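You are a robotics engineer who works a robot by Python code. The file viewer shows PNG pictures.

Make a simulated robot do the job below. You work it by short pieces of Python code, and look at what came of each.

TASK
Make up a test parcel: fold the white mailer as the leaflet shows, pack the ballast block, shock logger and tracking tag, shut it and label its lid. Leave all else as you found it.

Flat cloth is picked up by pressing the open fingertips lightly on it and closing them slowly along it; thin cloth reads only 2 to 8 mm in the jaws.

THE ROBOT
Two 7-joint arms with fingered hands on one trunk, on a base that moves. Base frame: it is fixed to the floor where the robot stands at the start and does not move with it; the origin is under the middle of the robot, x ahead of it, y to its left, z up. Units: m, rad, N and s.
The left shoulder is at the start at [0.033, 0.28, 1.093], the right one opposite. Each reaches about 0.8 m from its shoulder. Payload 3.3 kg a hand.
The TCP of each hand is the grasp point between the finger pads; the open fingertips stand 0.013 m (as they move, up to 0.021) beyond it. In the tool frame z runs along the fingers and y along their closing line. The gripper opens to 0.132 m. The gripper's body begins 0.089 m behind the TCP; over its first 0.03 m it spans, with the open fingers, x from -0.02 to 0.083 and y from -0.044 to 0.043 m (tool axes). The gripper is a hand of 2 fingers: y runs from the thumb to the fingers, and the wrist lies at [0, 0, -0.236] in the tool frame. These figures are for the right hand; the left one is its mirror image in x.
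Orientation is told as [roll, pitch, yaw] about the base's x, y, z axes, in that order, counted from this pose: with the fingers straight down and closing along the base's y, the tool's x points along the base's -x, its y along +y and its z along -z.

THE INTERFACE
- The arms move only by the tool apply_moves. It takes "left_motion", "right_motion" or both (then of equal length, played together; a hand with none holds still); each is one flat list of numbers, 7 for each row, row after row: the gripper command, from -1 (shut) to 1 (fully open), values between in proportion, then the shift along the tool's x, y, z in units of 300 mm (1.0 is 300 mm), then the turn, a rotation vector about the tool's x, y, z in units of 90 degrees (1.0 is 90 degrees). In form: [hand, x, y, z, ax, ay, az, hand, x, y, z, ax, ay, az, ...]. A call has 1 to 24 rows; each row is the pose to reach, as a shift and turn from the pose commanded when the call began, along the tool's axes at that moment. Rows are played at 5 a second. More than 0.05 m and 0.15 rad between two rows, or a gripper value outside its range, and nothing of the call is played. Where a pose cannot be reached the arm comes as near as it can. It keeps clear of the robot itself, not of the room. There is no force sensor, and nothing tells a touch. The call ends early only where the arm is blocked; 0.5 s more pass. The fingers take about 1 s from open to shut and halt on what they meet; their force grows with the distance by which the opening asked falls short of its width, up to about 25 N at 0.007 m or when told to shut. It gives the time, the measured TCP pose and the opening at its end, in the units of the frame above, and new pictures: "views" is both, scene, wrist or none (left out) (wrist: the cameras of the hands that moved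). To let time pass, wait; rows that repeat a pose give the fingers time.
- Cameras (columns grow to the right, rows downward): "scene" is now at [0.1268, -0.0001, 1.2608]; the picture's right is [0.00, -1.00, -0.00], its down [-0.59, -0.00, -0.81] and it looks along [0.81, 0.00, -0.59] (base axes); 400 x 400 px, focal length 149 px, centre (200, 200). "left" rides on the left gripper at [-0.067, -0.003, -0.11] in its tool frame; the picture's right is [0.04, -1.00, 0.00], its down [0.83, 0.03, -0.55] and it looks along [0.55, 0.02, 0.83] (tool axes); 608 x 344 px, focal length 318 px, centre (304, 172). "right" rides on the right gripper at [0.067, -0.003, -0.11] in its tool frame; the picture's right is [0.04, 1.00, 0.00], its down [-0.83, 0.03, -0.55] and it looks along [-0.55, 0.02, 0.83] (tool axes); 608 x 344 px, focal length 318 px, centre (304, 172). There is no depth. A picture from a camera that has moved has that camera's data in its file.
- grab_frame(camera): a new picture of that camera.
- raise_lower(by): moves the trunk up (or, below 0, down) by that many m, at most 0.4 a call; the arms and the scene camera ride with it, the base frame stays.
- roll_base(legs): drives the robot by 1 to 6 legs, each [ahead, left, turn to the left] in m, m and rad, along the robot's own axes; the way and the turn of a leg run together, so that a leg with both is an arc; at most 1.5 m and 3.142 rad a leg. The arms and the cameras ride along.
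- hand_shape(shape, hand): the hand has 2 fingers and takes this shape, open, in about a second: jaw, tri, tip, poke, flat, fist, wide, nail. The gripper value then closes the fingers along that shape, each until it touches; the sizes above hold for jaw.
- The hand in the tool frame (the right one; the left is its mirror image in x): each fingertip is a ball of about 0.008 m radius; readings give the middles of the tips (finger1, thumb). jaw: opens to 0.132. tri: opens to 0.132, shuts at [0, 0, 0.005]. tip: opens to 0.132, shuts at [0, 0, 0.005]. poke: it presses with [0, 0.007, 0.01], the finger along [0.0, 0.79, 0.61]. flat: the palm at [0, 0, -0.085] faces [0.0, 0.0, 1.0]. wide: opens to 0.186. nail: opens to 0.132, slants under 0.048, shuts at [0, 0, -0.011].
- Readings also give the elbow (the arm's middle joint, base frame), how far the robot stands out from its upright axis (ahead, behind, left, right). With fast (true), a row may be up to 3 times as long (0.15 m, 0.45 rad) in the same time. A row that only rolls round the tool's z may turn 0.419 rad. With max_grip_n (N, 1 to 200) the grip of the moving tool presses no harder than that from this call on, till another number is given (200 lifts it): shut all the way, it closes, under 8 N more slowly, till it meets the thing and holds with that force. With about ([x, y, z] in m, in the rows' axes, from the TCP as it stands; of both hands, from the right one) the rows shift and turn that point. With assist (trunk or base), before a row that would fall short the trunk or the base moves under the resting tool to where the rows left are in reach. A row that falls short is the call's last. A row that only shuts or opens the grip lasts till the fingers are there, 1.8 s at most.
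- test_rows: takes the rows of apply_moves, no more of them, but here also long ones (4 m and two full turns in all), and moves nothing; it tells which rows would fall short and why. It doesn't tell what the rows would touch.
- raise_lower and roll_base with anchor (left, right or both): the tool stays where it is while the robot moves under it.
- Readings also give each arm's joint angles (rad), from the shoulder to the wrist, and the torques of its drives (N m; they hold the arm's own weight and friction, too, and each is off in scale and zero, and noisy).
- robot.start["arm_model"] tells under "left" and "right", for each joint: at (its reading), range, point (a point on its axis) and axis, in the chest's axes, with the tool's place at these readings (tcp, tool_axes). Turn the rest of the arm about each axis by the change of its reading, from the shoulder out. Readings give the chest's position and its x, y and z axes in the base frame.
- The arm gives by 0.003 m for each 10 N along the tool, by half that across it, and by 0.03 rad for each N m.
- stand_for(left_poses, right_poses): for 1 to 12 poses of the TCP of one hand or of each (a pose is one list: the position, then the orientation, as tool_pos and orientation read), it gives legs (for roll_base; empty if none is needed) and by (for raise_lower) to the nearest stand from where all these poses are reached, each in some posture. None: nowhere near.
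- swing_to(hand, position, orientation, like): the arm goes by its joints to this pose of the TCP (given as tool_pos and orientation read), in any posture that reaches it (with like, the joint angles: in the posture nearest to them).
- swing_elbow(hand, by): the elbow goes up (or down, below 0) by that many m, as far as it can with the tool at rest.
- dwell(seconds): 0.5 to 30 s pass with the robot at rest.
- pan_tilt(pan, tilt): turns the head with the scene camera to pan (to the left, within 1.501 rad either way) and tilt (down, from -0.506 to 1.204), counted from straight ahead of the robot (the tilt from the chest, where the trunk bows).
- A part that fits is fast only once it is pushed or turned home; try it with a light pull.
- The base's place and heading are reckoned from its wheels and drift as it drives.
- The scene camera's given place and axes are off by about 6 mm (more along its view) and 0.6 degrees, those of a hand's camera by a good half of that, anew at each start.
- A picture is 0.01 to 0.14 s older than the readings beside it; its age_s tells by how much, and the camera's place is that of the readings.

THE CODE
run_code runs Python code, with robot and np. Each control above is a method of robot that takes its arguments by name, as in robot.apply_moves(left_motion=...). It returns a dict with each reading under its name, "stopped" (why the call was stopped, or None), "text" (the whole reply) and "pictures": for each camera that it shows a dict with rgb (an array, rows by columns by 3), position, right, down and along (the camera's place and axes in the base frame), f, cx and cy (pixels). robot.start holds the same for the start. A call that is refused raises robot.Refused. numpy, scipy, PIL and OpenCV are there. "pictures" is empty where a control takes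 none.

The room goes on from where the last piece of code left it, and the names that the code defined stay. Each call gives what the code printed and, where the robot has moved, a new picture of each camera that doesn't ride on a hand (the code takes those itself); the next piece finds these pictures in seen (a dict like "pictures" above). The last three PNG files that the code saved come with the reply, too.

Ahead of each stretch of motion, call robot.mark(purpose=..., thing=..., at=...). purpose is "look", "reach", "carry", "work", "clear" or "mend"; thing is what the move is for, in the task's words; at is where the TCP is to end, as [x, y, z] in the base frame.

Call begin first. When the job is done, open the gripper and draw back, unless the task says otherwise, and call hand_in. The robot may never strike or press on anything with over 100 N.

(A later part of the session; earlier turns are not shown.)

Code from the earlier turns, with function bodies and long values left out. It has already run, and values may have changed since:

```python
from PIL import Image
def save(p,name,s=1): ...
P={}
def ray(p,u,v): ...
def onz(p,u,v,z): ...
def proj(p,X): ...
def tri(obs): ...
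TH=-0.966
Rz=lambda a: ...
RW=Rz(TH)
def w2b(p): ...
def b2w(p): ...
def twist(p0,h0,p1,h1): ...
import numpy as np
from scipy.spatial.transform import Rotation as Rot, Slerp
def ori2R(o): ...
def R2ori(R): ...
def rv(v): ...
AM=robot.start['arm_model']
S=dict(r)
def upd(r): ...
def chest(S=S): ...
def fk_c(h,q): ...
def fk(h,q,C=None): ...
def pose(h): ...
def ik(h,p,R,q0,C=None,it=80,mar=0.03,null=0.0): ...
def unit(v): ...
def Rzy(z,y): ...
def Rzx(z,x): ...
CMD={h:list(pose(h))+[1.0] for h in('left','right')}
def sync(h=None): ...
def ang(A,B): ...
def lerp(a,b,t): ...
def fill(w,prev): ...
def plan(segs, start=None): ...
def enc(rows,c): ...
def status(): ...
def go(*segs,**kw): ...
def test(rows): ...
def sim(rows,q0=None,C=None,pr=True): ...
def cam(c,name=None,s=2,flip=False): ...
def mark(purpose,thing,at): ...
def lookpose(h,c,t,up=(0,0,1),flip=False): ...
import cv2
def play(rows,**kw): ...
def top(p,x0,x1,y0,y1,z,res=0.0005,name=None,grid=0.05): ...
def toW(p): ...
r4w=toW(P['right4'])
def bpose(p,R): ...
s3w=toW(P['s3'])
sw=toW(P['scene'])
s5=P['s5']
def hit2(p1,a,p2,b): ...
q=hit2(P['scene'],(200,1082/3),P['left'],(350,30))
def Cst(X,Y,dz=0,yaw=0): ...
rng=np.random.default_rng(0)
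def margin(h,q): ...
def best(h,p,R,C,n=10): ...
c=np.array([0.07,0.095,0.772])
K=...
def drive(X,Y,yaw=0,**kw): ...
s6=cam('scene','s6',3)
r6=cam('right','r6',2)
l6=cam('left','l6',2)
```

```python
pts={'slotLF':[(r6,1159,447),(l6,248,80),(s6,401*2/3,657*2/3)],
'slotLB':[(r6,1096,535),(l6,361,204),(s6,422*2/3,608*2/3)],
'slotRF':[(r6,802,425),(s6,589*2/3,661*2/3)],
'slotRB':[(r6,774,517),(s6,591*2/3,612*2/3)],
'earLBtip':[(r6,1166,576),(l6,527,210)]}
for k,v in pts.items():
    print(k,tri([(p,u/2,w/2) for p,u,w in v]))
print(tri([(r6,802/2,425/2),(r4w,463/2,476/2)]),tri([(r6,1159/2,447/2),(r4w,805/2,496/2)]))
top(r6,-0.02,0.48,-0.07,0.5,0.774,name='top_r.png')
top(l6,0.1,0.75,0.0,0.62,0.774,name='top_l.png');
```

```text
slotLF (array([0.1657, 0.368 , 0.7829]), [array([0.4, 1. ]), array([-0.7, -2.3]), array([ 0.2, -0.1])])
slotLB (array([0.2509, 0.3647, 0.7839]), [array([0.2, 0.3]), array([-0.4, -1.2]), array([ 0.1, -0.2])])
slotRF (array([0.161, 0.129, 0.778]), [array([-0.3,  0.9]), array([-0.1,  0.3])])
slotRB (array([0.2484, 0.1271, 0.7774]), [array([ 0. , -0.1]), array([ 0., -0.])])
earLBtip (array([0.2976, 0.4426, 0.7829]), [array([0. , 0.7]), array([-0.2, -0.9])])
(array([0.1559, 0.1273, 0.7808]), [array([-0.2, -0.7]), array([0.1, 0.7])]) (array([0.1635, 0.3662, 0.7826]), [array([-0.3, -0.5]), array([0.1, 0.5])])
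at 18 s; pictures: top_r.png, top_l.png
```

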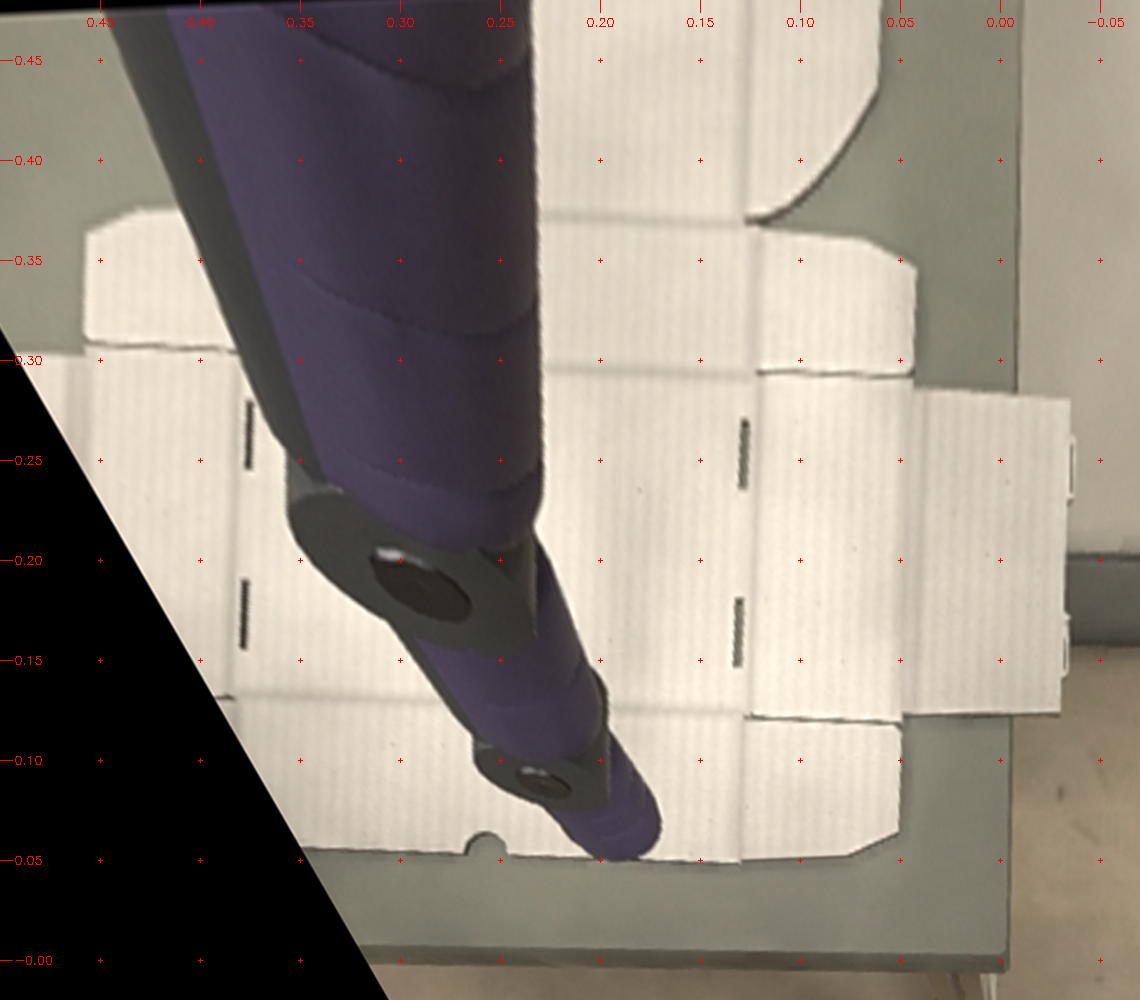

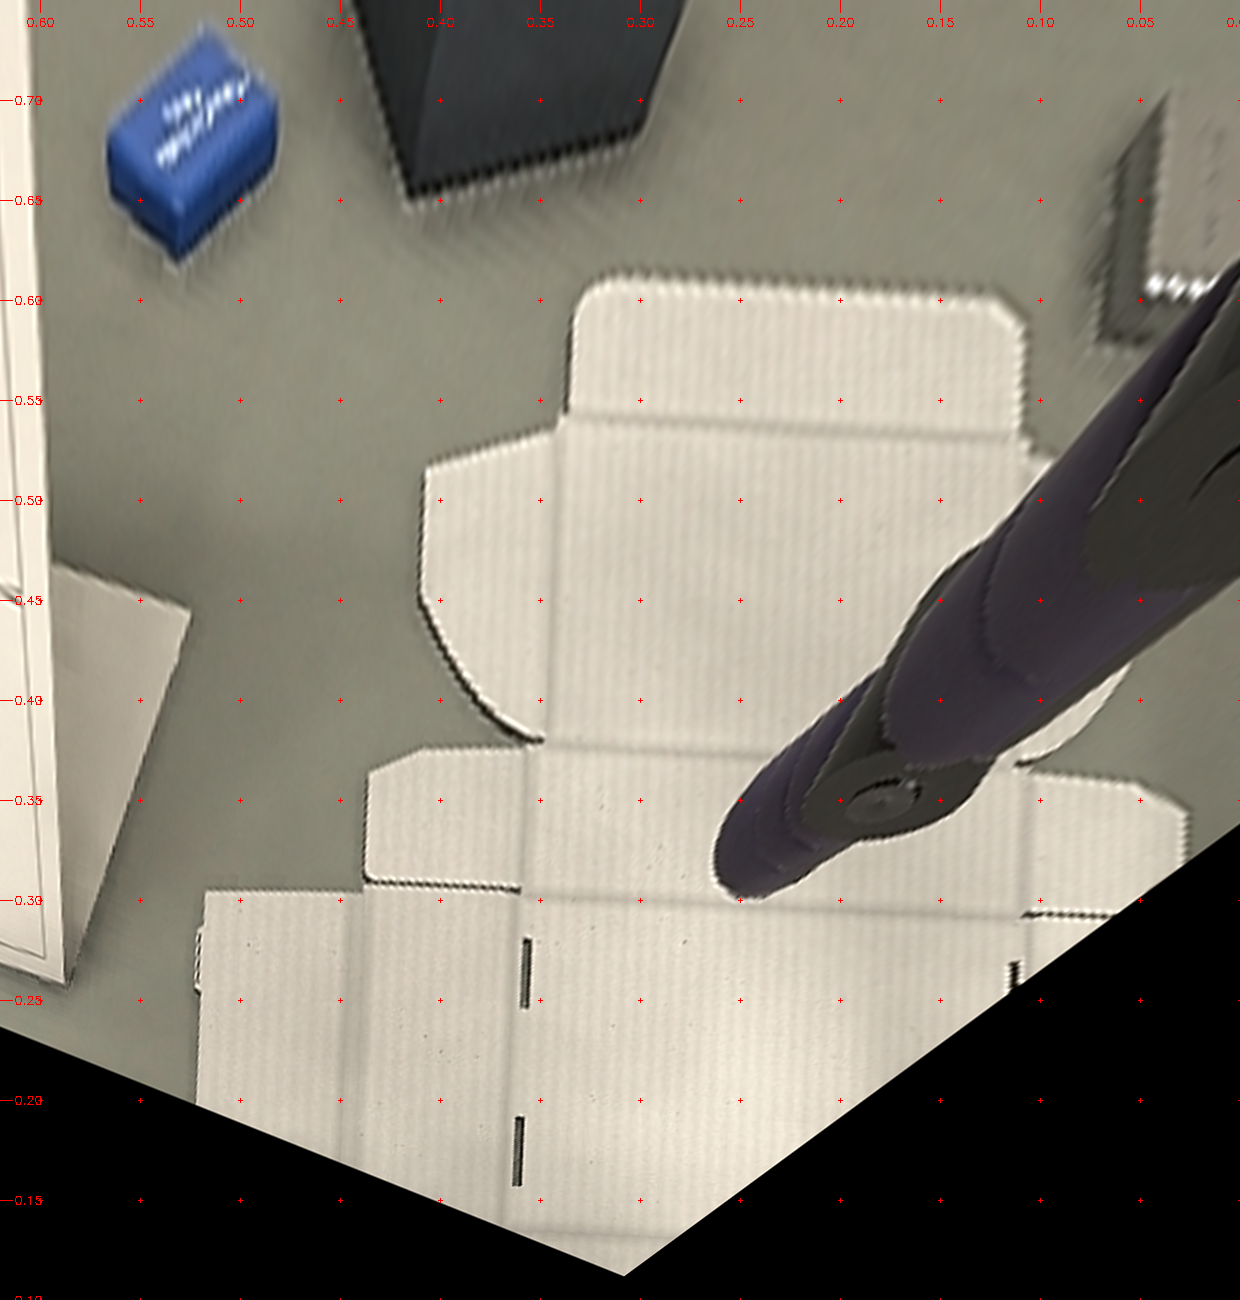

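```python
def gw(w): return 2*w/0.132-1
def tips(h):
    p,R=pose(h);return np.array(S[h+'_fingertips'])@R.T+p
def lean(az,tilt,h,camside):
    # tool leaning: az = horizontal pointing direction, tilt from vertical; camside 'under' or 'top'
    d=np.array([np.cos(az),np.sin(az),0]);z=d*np.sin(tilt)+np.array([0,0,-np.cos(tilt)])
    up=d*np.cos(tilt)+np.array([0,0,np.sin(tilt)])
    cdir=up if camside=='top' else -up
    return Rzx(z,cdir if h=='right' else -cdir)
RL=lean(np.radians(-35),np.radians(30),'left','under')
pL=np.array([0.205,0.262,0.782+0.008+0.011+0.02])
rows=plan([dict(left=(pL+[-0.01,0.03,0.05],RL,gw(0.07))),dict(left=(pL,),v=0.03)])
sim(rows);test(rows)
r2=plan([dict(left=(pL,RL)),dict(left=([0.07,0.115,0.80],))]);sim(r2);test(r2)
```

```text
left maxerr 0.0000 at 6/9 qend [ 1.96  0.49 -2.1   1.8  -0.74 -0.14  0.68]
every row is in reach
left fingertips at the last pose, as now bent (base frame): [[0.568, 0.446, 0.815], [0.717, 0.445, 0.816]]
left maxerr 0.0000 at 7/14 qend [ 1.93 -0.03 -1.97  2.05 -1.   -0.43  1.41]
every row is in reach
left fingertips at the last pose, as now bent (base frame): [[0.37, 0.473, 0.793], [0.519, 0.472, 0.794]]
at 18 s; pictures: scene
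```

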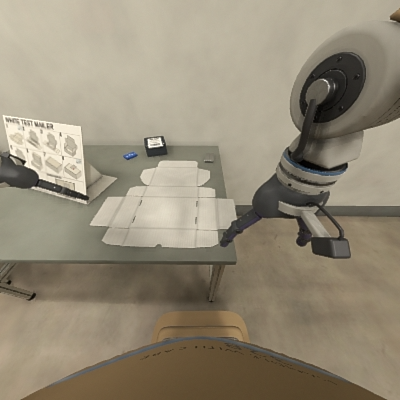

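```python
def pushR(theta,yaw=0.08,tilt=18):
    z=Rz(-yaw)@np.array([0,np.cos(np.radians(tilt)),-np.sin(np.radians(tilt))])
    return Rzx(z,[np.sin(theta),0,-np.cos(theta)])
Z0=0.781
def backpt(cx,cy,th,y,rho=0.058,off=0.0095):
    return np.array([cx+0.082+rho*np.cos(th)+off*np.sin(th),cy+y,Z0+rho*np.sin(th)-off*np.cos(th)])
cx,cy=0.067,0.085
segs=[dict(right=([0.15,-0.15,0.90],pushR(0.3,0.2,30),-1)),dict(right=([0.195,-0.15,0.765],pushR(0))),dict(right=([0.207,-0.03,0.75],))]
for d in range(0,130,20):
    segs.append(dict(right=(backpt(cx,cy,np.radians(d),-0.11),pushR(np.radians(d)))))
rows=plan(segs);q=sim(rows);print(np.round(q['right'][::3],2));test(rows)
```

```text
right maxerr 0.0002 at 15/41 qend [ 1.42  0.95 -1.9   1.62 -0.07  0.71 -2.59]
[[ 2.29  0.37 -1.41  2.24 -1.44  0.64  1.87]
 [ 2.2   0.66 -1.41  2.44 -1.37  0.37  1.47]
 [ 1.99  1.03 -1.42  2.45 -1.22  0.15  0.76]
 [ 1.74  1.29 -1.47  2.21 -0.91  0.23 -0.1 ]
 [ 1.6   1.25 -1.56  1.77 -0.73  0.62 -0.78]
 [ 1.4   0.98 -1.67  1.21 -0.61  1.01 -1.02]
 [ 1.22  0.6  -1.73  0.58 -0.49  1.35 -0.97]
 [ 1.17  0.5  -1.57  0.72 -0.54  1.09 -0.97]
 [ 1.21  0.61 -1.54  0.93 -0.52  0.98 -1.11]
 [ 1.25  0.68 -1.59  1.08 -0.42  0.94 -1.36]
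 [ 1.3   0.75 -1.65  1.22 -0.32  0.88 -1.61]
 [ 1.34  0.82 -1.72  1.37 -0.23  0.83 -1.88]
 [ 1.38  0.89 -1.79  1.49 -0.16  0.78 -2.17]
 [ 1.41  0.93 -1.87  1.59 -0.09  0.73 -2.49]]
right hand would fall short: row 22, 23, 24 (row 22: joint 3 at its end (1 is at the shoulder); short by 0.004 m and 2.077 rad; another posture of the arm reaches the last pose; with assist the robot looks for a place from which the rows are in reach)
right fingertips at the last pose, as now bent (base frame): [[0.366, 0.31, 0.774], [0.363, 0.394, 0.896]]
at 18 s; pictures: scene
```

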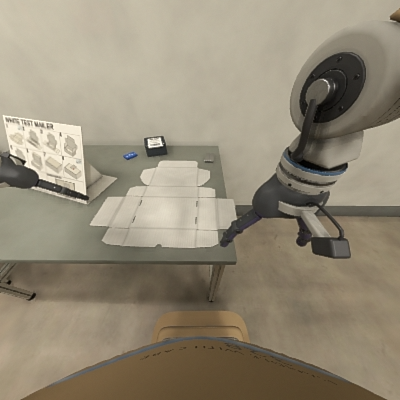

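```python
def enc(rows,c):
    out=[];prev=np.zeros(3)
    for p,R,g in rows:
        v=Rot.from_matrix(c[1].T@R).as_rotvec();n=np.linalg.norm(v)
        if n>1e-6:
            v2=v*(1-2*np.pi/n)
            if np.linalg.norm(v2-prev)<np.linalg.norm(v-prev): v=v2
        prev=v
        out+=[float(np.clip(g,-1,1))]+list(map(float,c[1].T@(p-c[0])/0.3))+list(map(float,v/(np.pi/2)))
    return out
tR=[np.array([0.15,-0.15,0.90]),pushR(0.3,0.2,30),-1]
mark('reach','white mailer (base panel)',pL)
r=go(dict(left=(pL+[-0.01,0.03,0.05],RL,gw(0.07)),right=lerp(CMD['right'],tR,0.85),w=0.148),dict(left=(pL,),right=tR,v=0.03))
status();print(tips('left'),tips('right'),S['left_fingertips'],S['right_fingertips'])
s7=cam('scene','s7',3);r7=cam('right','r7',2);l7=cam('left','l7',2)
```

```text
left p [0.2071 0.2609 0.8207] err [ 2.1 -1.1 -0.3] aerr 0.007 w 0.0694 q [1.957, 0.499, -2.093, 1.813, -0.75, -0.15, 0.682] tq [13.51, 0.0, 6.22, -0.34, 0.42, -0.33, 0.05]
right p [ 0.1499 -0.1531  0.8995] err [-0.1 -3.1 -0.5] aerr 0.005 w 0.0 q [1.772, 1.196, -1.878, 1.634, -0.557, 0.796, -0.904] tq [8.11, -2.0, 5.4, -0.75, 0.72, 0.17, 0.05]
[[0.1843 0.2246 0.8155]
 [0.2341 0.2945 0.8162]] [[ 0.145  -0.1485  0.8949]
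 [ 0.1544 -0.149   0.8986]] [[-0.0008, 0.0429, 0.0053], [0.0003, -0.043, 0.0056]] [[0.0002, 0.0061, 0.0053], [-0.0003, -0.004, 0.0047]]
at 22 s; pictures: scene, scene.png, right.png, left.png
```

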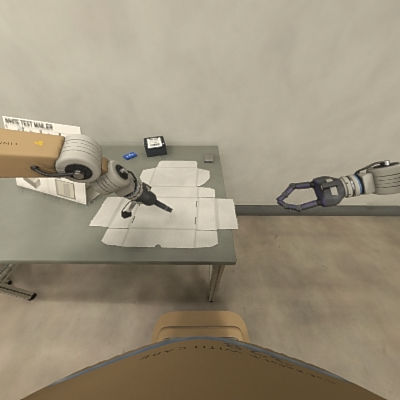

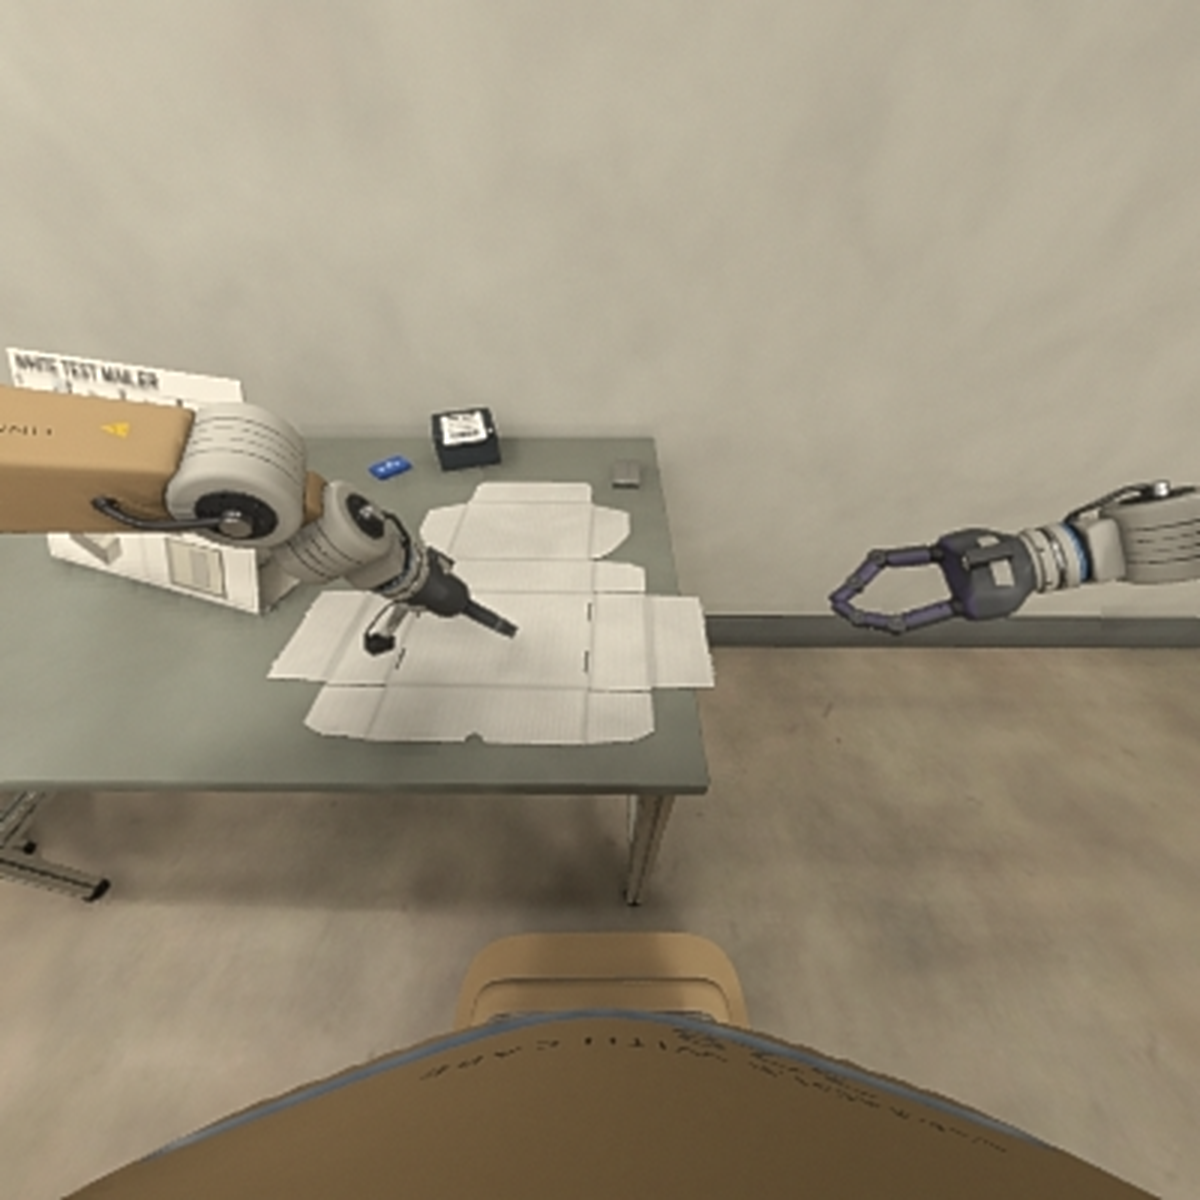

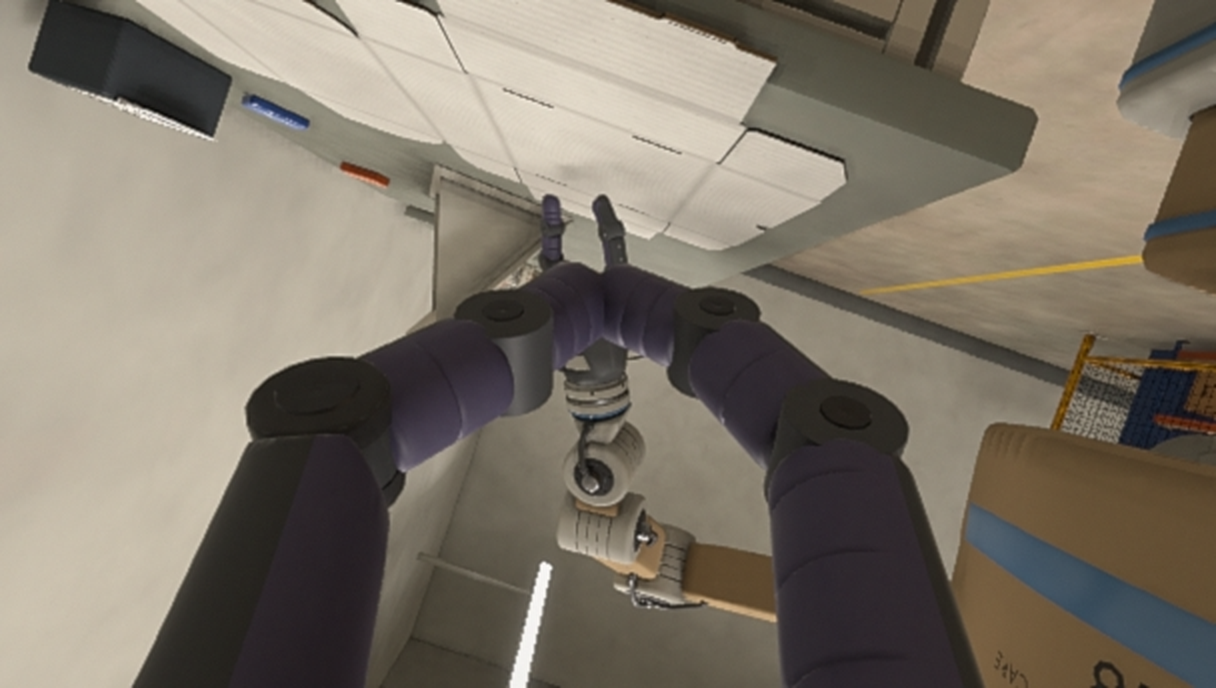

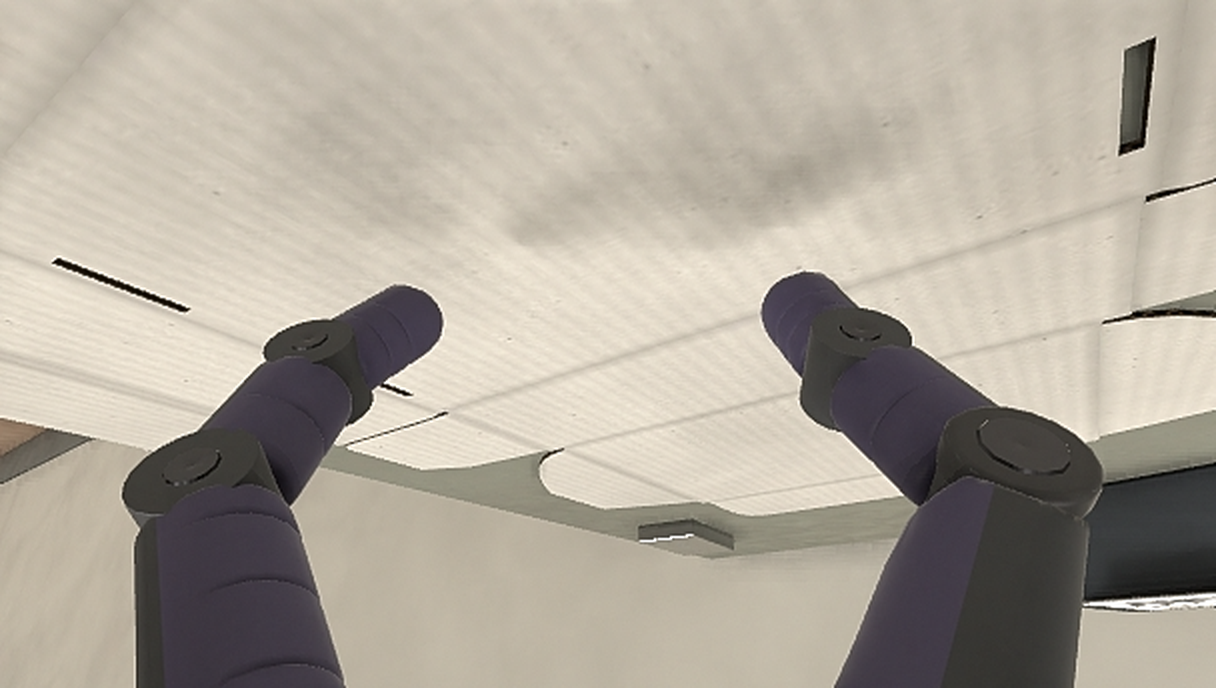

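```python
print(b2w(list(S['robot x, y, heading'][:2])+[0]),S['robot x, y, heading'][2]-TH,chest())
pts={'slotLB':[(r6,1096,535),(l6,361,204),(l7,1137,97)],
'slotRF':[(r6,802,425),(l7,120,285),(r7,657,145)],
'slotRB':[(r6,774,517),(r7,528,98)],
'cutRB':[(r6,757,552),(l7,446,413),(r7,466,72)],
'cutLB':[(l6,407,243),(l7,1148,198)]}
for k,v in pts.items():
    print(k,tri([(p,u/2,w/2) for p,u,w in v]))
top(r6,-0.02,0.48,-0.07,0.5,0.781,name='top_r.png')
top(l7,0.1,0.55,0.0,0.45,0.781,name='top_l.png');
```

```text
[-0.2997  0.1156  0.    ] -0.0020000000000000018 (array([[ 0.9977,  0.0011,  0.0674],
       [-0.001 ,  1.    , -0.0011],
       [-0.0674,  0.0011,  0.9977]]), array([-0.2803,  0.1134,  1.0926]))
slotLB (array([0.2519, 0.3625, 0.7841]), [array([-1.5,  0.9]), array([-1.6,  0.2]), array([ 8.9, -6.1])])
slotRF (array([0.1562, 0.1267, 0.7827]), [array([-0.3,  0.5]), array([-1.3, -2. ]), array([-0.5,  0.3])])
slotRB (array([0.2426, 0.1249, 0.7821]), [array([-0.1, -0.4]), array([-0.4,  0.2])])
cutRB (array([0.2822, 0.1184, 0.7828]), [array([-0.5,  0.2]), array([-0., -2.]), array([-0.5,  1.2])])
cutLB (array([0.2999, 0.3637, 0.7797]), [array([-0. ,  1.3]), array([ 0.5, -3.2])])
at 22 s; pictures: top_r.png, top_l.png
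```

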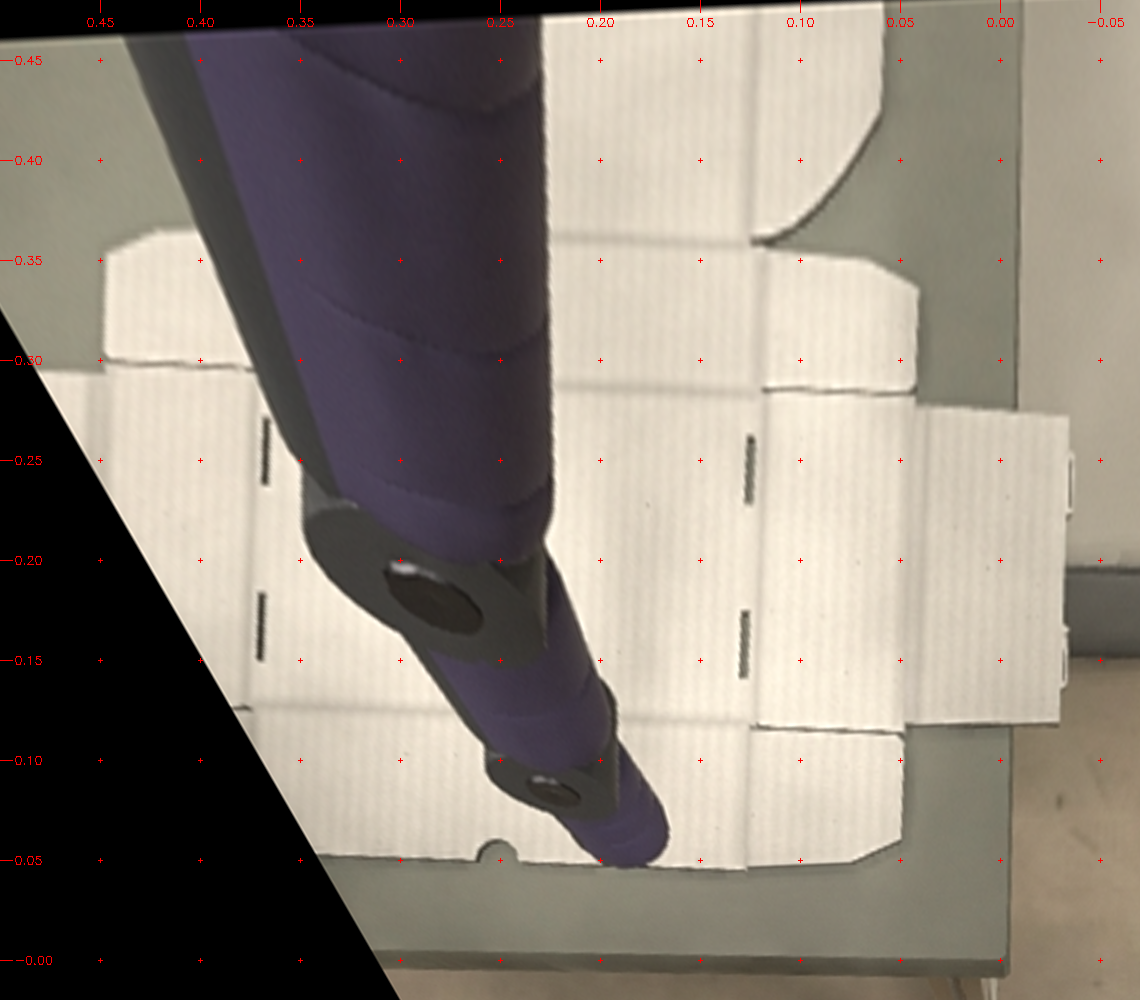

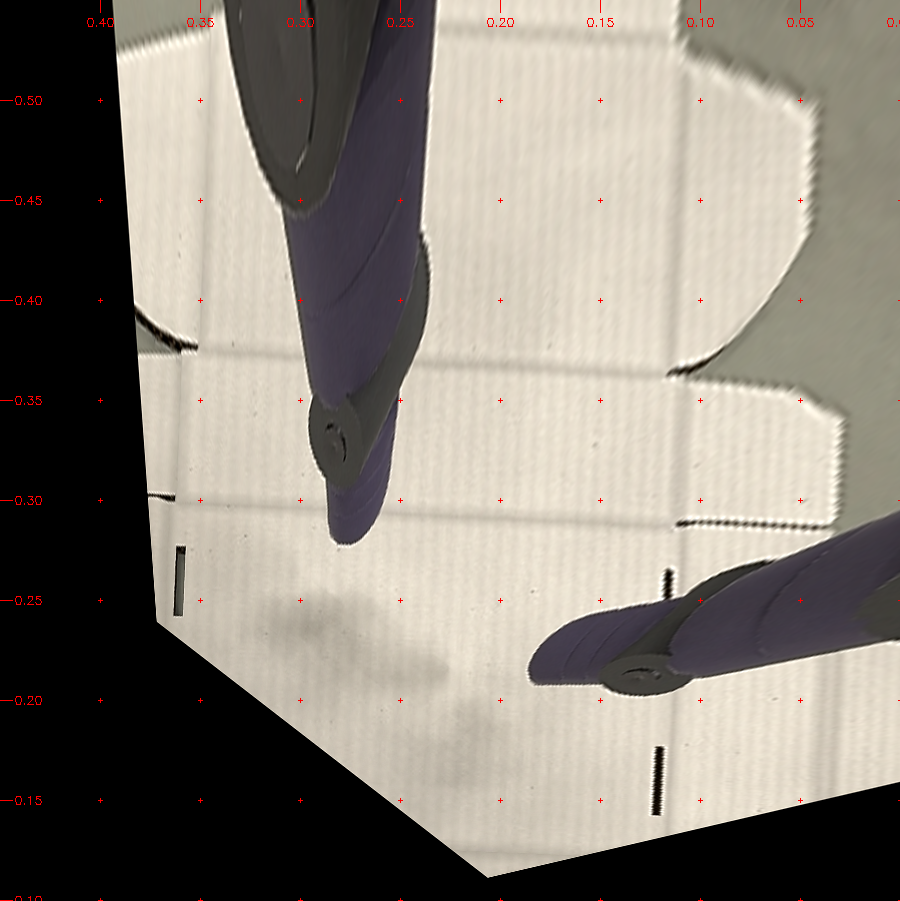

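```python
mark('work','white mailer (press the base panel)',[0.205,0.262,0.79])
r=go(dict(left=([0.205,0.262,0.799],),v=0.02),dict(left=([0.205,0.262,0.791],),v=0.004))
status();print(tips('left'),S['left_fingertips'])
l8=cam('left','l8',2)
```

```text
left p [0.2081 0.26   0.7974] err [ 3.1 -2.   6.4] aerr 0.008 w 0.0685 q [1.888, 0.499, -2.103, 1.787, -0.702, -0.192, 0.641] tq [7.1, -0.06, 1.3, 0.29, -1.12, 0.44, -0.01]
right p [ 0.1494 -0.153   0.8998] err [-0.6 -3.  -0.2] aerr 0.004 w 0.0 q [1.77, 1.19, -1.878, 1.628, -0.555, 0.799, -0.904] tq [7.64, -2.9, 5.29, -1.36, 0.78, 0.21, 0.03]
[[0.1858 0.2243 0.7942]
 [0.2352 0.2935 0.7927]] [[0.0001, 0.042, 0.0038], [0.0003, -0.043, 0.0056]]
at 23 s; pictures: scene, left.png
```

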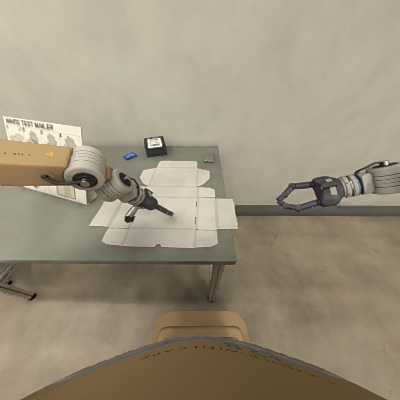

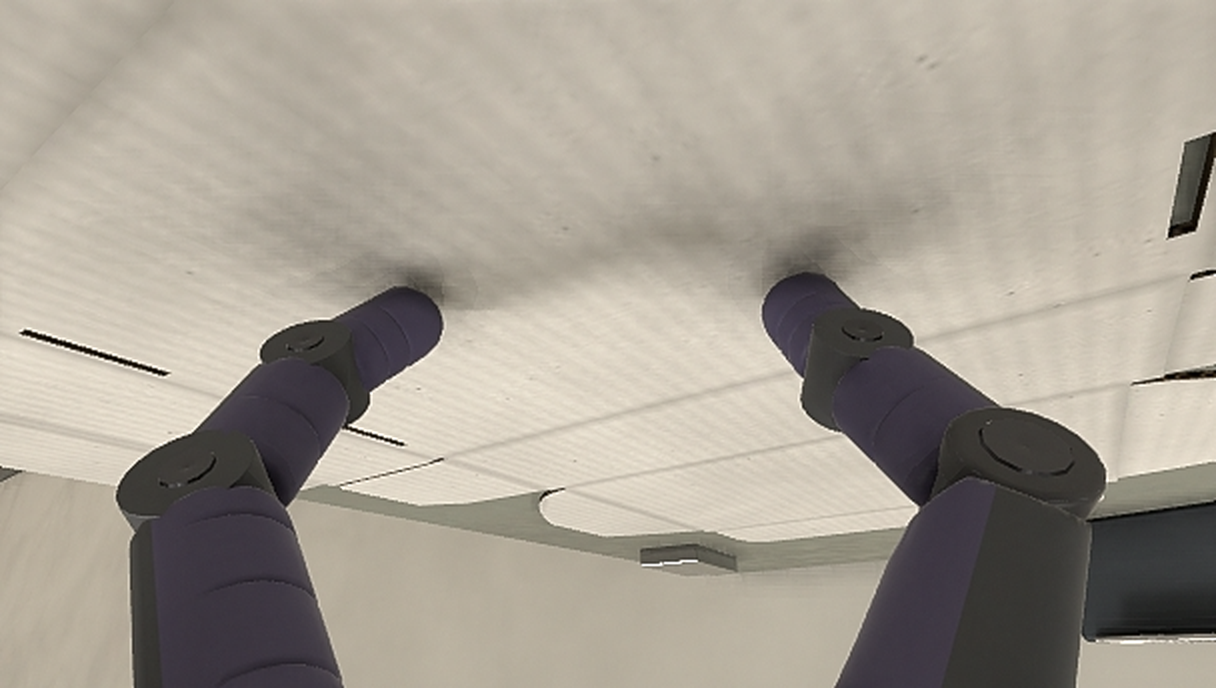

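```python
RL2=Rz(0.035)@RL
mark('work','white mailer (slide it so its walls overhang the corner)',[0.066,0.102,0.792])
r=go(dict(left=([0.199,0.255,0.7925],)),dict(left=([0.072,0.109,0.7925],RL2),v=0.02),dict(left=([0.066,0.102,0.792],)))
status();print(tips('left'))
s9=cam('scene','s9',3);r9=cam('right','r9',2);l9=cam('left','l9',0)
top(s9,-0.12,0.5,-0.25,0.45,0.783,res=0.0007,name='top_s.png');
```

```text
left p [0.0704 0.1    0.7963] err [ 4.4 -2.   4.3] aerr 0.011 w 0.0722 q [1.909, -0.082, -1.943, 2.018, -1.063, -0.452, 1.489] tq [2.99, -1.62, 3.24, 2.98, 1.45, 1.97, -0.13]
right p [ 0.1499 -0.1527  0.8998] err [-0.1 -2.7 -0.2] aerr 0.005 w 0.0 q [1.777, 1.194, -1.876, 1.634, -0.56, 0.798, -0.901] tq [7.84, -2.7, 5.23, -1.41, 0.76, 0.24, 0.03]
[[0.0491 0.063  0.7924]
 [0.098  0.1373 0.7918]]
at 26 s; pictures: scene, scene.png, right.png, top_s.png
```

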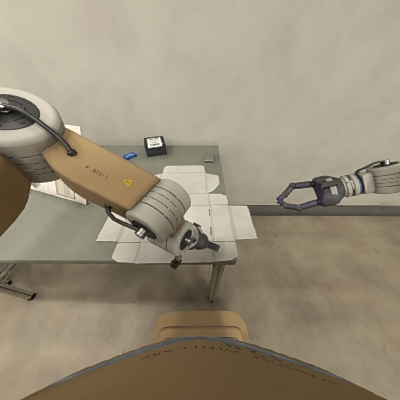

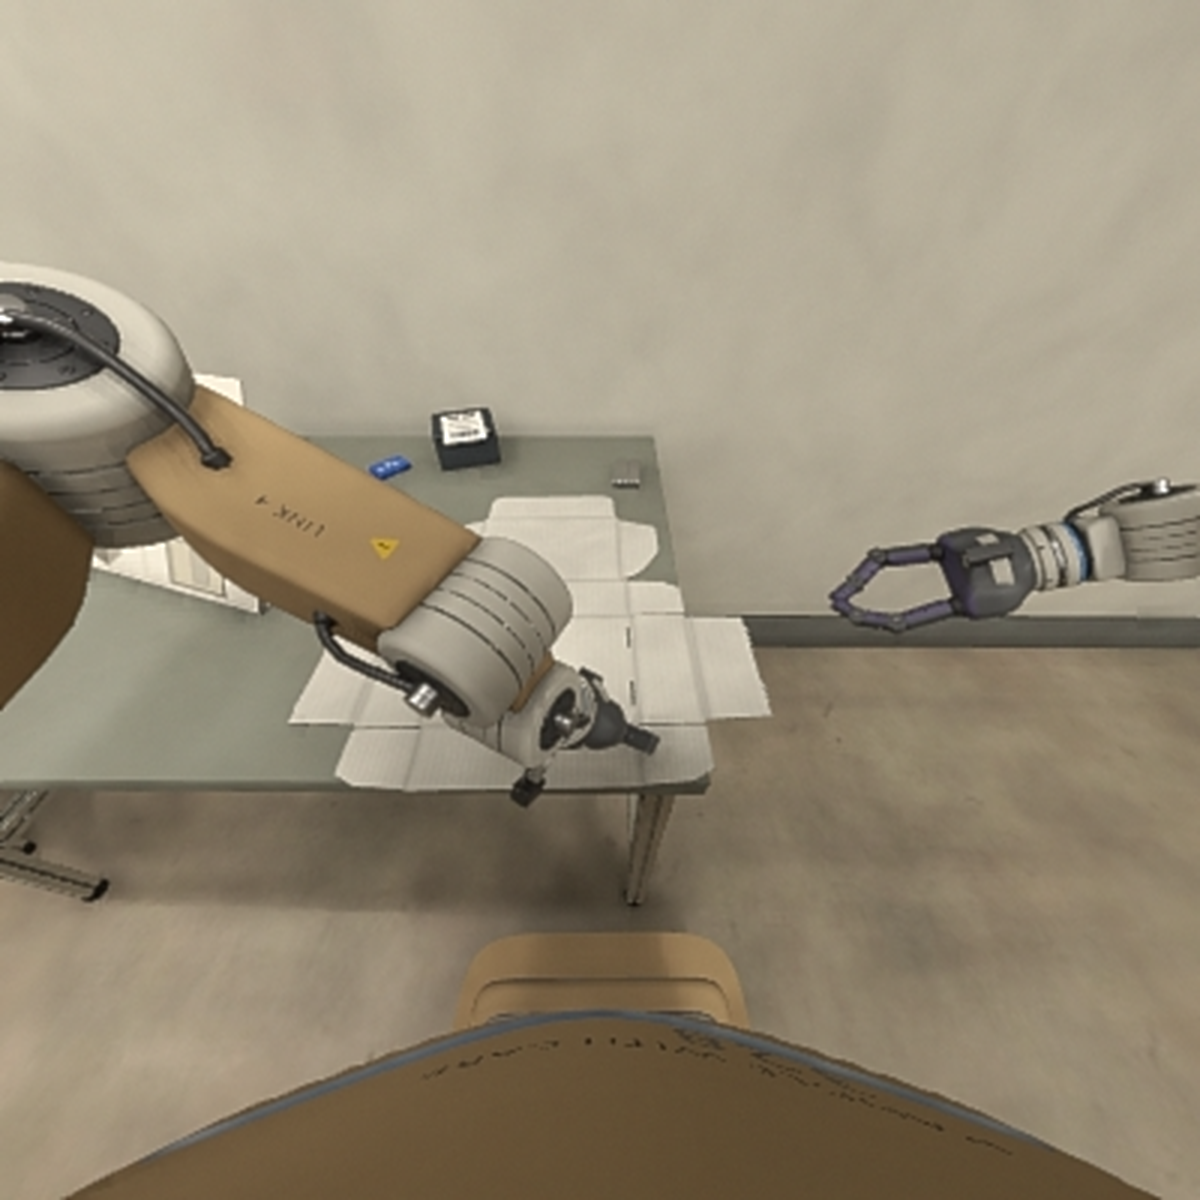

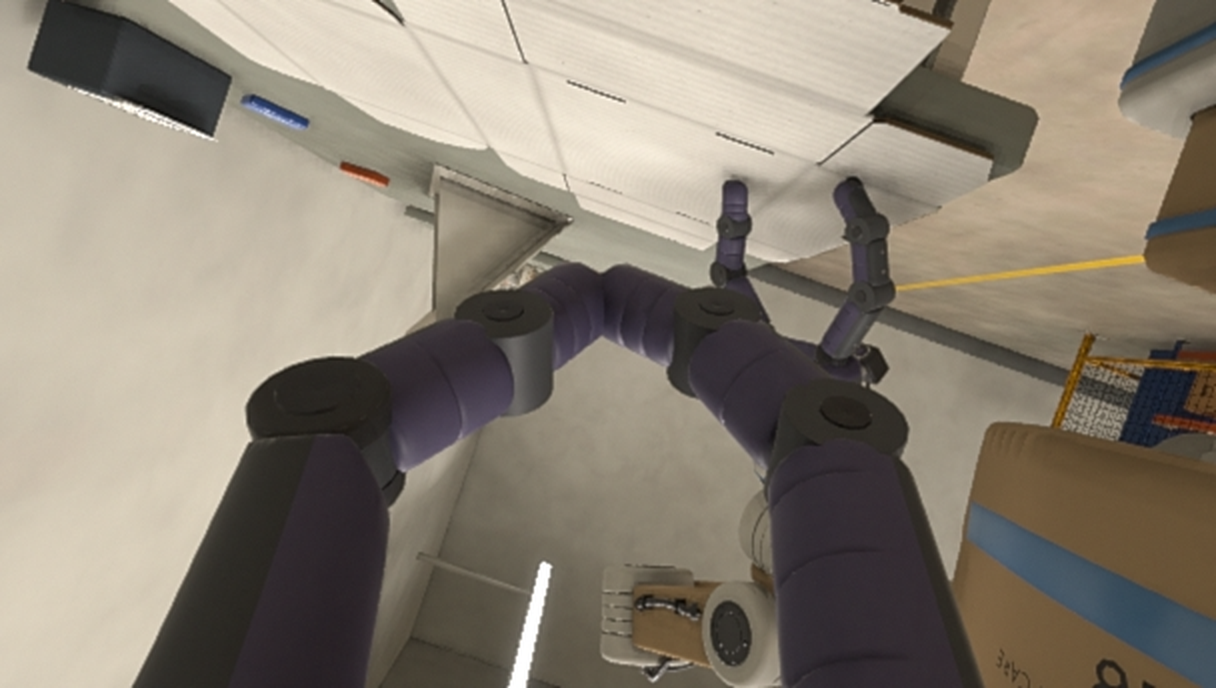

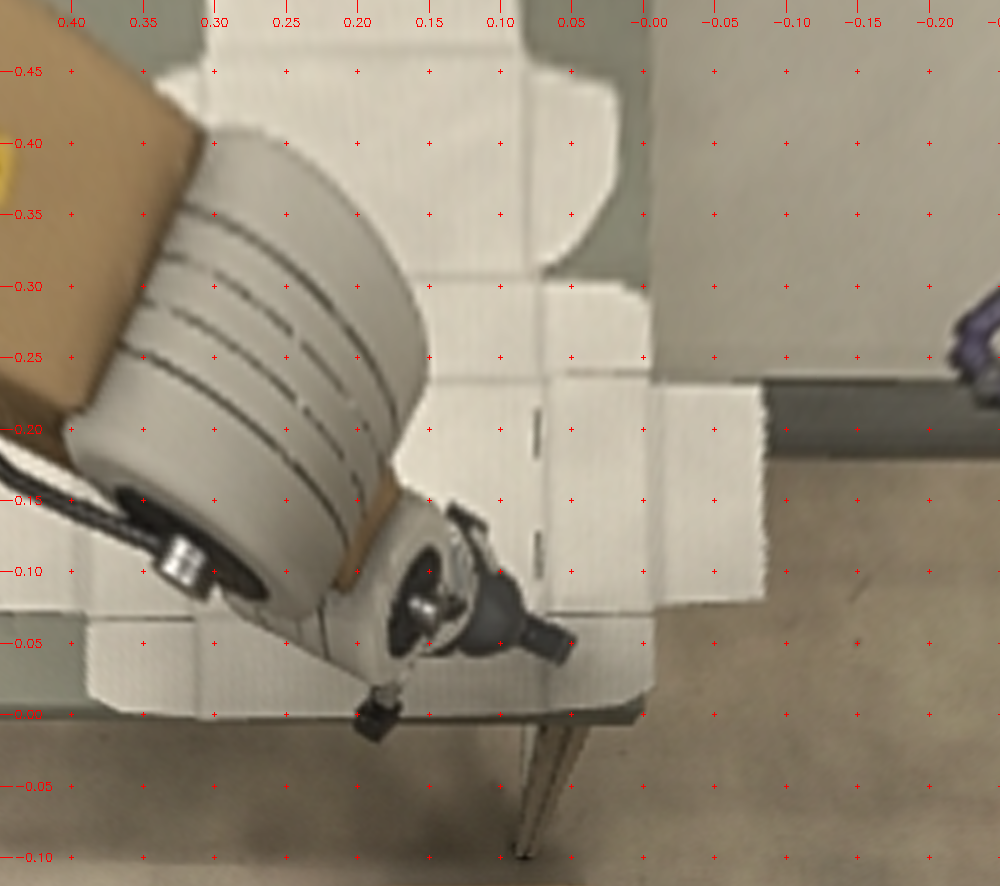

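```python
A_,B_,H_=0.1255,0.083,0.0735
BOX=dict(cx=0.152,cy=0.19,yaw=0.,z=0.783,f=0,b=0,lid=0,tuck=0,efr=0,efl=0,ebr=0,ebl=0,dr=0,dl=0,sr=0,pr=0,ir=0,sl=0,pl=0,il=0)
def T(R=np.eye(3),t=(0,0,0)):
    M=np.eye(4);M[:3,:3]=R;M[:3,3]=t;return M
def hinge(M,t,d,a):
    d=np.array(d,float);return M@T(rv(np.cross(d,[0,0,1])*np.radians(a)),t)
def frames(b):
    F={'base':T(Rz(b['yaw']),(b['cx'],b['cy'],b['z']))}
    F['f']=hinge(F['base'],(-B_,0,0),(-1,0,0),b['f']);F['b']=hinge(F['base'],(B_,0,0),(1,0,0),b['b'])
    F['lid']=hinge(F['b'],(H_,0,0),(1,0,0),b['lid']);F['tuck']=hinge(F['lid'],(0.162,0,0),(1,0,0),b['tuck'])
    for s,n in((1,'l'),(-1,'r')):
        F['ef'+n]=hinge(F['f'],(0,s*0.123,0),(0,s,0),b['ef'+n]);F['eb'+n]=hinge(F['b'],(0,s*0.123,0),(0,s,0),b['eb'+n])
        F['d'+n]=hinge(F['lid'],(0,s*0.117,0),(0,s,0),b['d'+n])
        F['s'+n]=hinge(F['base'],(0,s*A_,0),(0,s,0),b['s'+n]);F['p'+n]=hinge(F['s'+n],(0,s*0.0755,0),(0,s,0),b['p'+n]);F['i'+n]=hinge(F['p'+n],(0,s*0.006,0),(0,s,0),b['i'+n])
    return F
POLY={'base':[(-B_,-A_),(B_,-A_),(B_,A_),(-B_,A_)],'f':[(0,-.123),(-H_,-.123),(-H_,-.01),(-H_+.01,0),(-H_,.01),(-H_,.123),(0,.123)],'b':[(0,-.123),(H_,-.123),(H_,.123),(0,.123)],
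'lid':[(0,-.117),(.162,-.117),(.162,.117),(0,.117)],'tuck':[(0,-.112),(.054,-.112),(.068,-.098),(.068,.098),(.054,.112),(0,.112)]}
for s,n in((1,'l'),(-1,'r')):
    e=[(.002,0),(.002,.0775),(.055,.0775),(.068,.053),(.072,0)]
    POLY['ef'+n]=[(-x,s*y) for x,y in e];POLY['eb'+n]=[(x,s*y) for x,y in e]
    POLY['d'+n]=[(x,s*y) for x,y in[(.002,0),(.008,.016),(.03,.04),(.07,.063),(.135,.063),(.156,0)]]
    POLY['s'+n]=[(-.084,0),(-.084,s*.0755),(.084,s*.0755),(.084,0)];POLY['p'+n]=[(-.08,0),(-.08,s*.006),(.08,s*.006),(.08,0)]
    POLY['i'+n]=[(-.08,0),(-.076,s*.072),(.076,s*.072),(.08,0)]
def bp(k,x,y,z=0,b=None): return (frames(b or BOX)[k]@[x,y,z,1])[:3]
def over(p,name,b=None,s=2,crop=None,flip=False,keys=None):
    b=b or BOX;F=frames(b)
    im=cv2.resize(p['rgb'],None,fx=s,fy=s,interpolation=cv2.INTER_CUBIC)
    L=[(k,POLY[k]) for k in POLY if keys is None or k in keys]
    for x in(-.043,.043):
        for y in(-.1207,.1207): L.append(('base',[(x-.017,y),(x+.017,y)]))
    for k,pl in L:
        X=np.array([(F[k]@[x,y,0,1])[:3] for x,y in pl])
        for i in range(len(X)):
            seg=np.linspace(X[i],X[(i+1)%len(X)],12);ok=(seg-p['position'])@p['along']>0.02
            uv=proj(p,seg[ok])*s
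            if len(uv)>1: cv2.polylines(im,[np.int32(np.clip(uv,-5000,5000))],False,(255,0,0),1,cv2.LINE_AA)
    if crop: im=im[crop[1]*s:crop[3]*s,crop[0]*s:crop[2]*s]
    if flip: im=im[::-1,::-1]
    Image.fromarray(im).save(name)
from scipy.optimize import least_squares
def fit(obs,keys,b=None):
    b=dict(b or BOX)
    def f(v):
        b.update(zip(keys,v));F=frames(b)
        return np.concatenate([proj(p,(F[k]@[x,y,0,1])[:3])-np.array(uv)/s for p,s,k,x,y,uv in obs])
    o=least_squares(f,[b[k] for k in keys],x_scale=[0.01 if k in('cx','cy','z') else 0.1 if k=='yaw' else 10 for k in keys])
    f(o.x);print({k:round(float(b[k]),4) for k in keys},'res',np.round(o.fun,1));return b
BOX=fit([(r9,2,'base',-.043,-.1207,(745,143)),(r9,2,'base',.043,-.1207,(596,91)),(s9,3,'base',-.043,-.1207,(633,692)),(s9,3,'base',.043,-.1207,(629,636)),(s9,3,'il',-.076,.072,(289,722)),(s9,3,'ir',-.076,-.072,(772,715))],['cx','cy','yaw'])
over(s9,'a.png',s=5,crop=(80,140,300,290));over(r9,'b.png');over(l9,'c.png')
```

```text
{'cx': 0.1523, 'cy': 0.1908, 'yaw': 0.0064} res [-0.7  0.8 -0.7  0.6  0.9  0.6  0.9  0.6 -1.1 -0.1  1.4  0.9]
at 26 s; pictures: a.png, b.png, c.png
```

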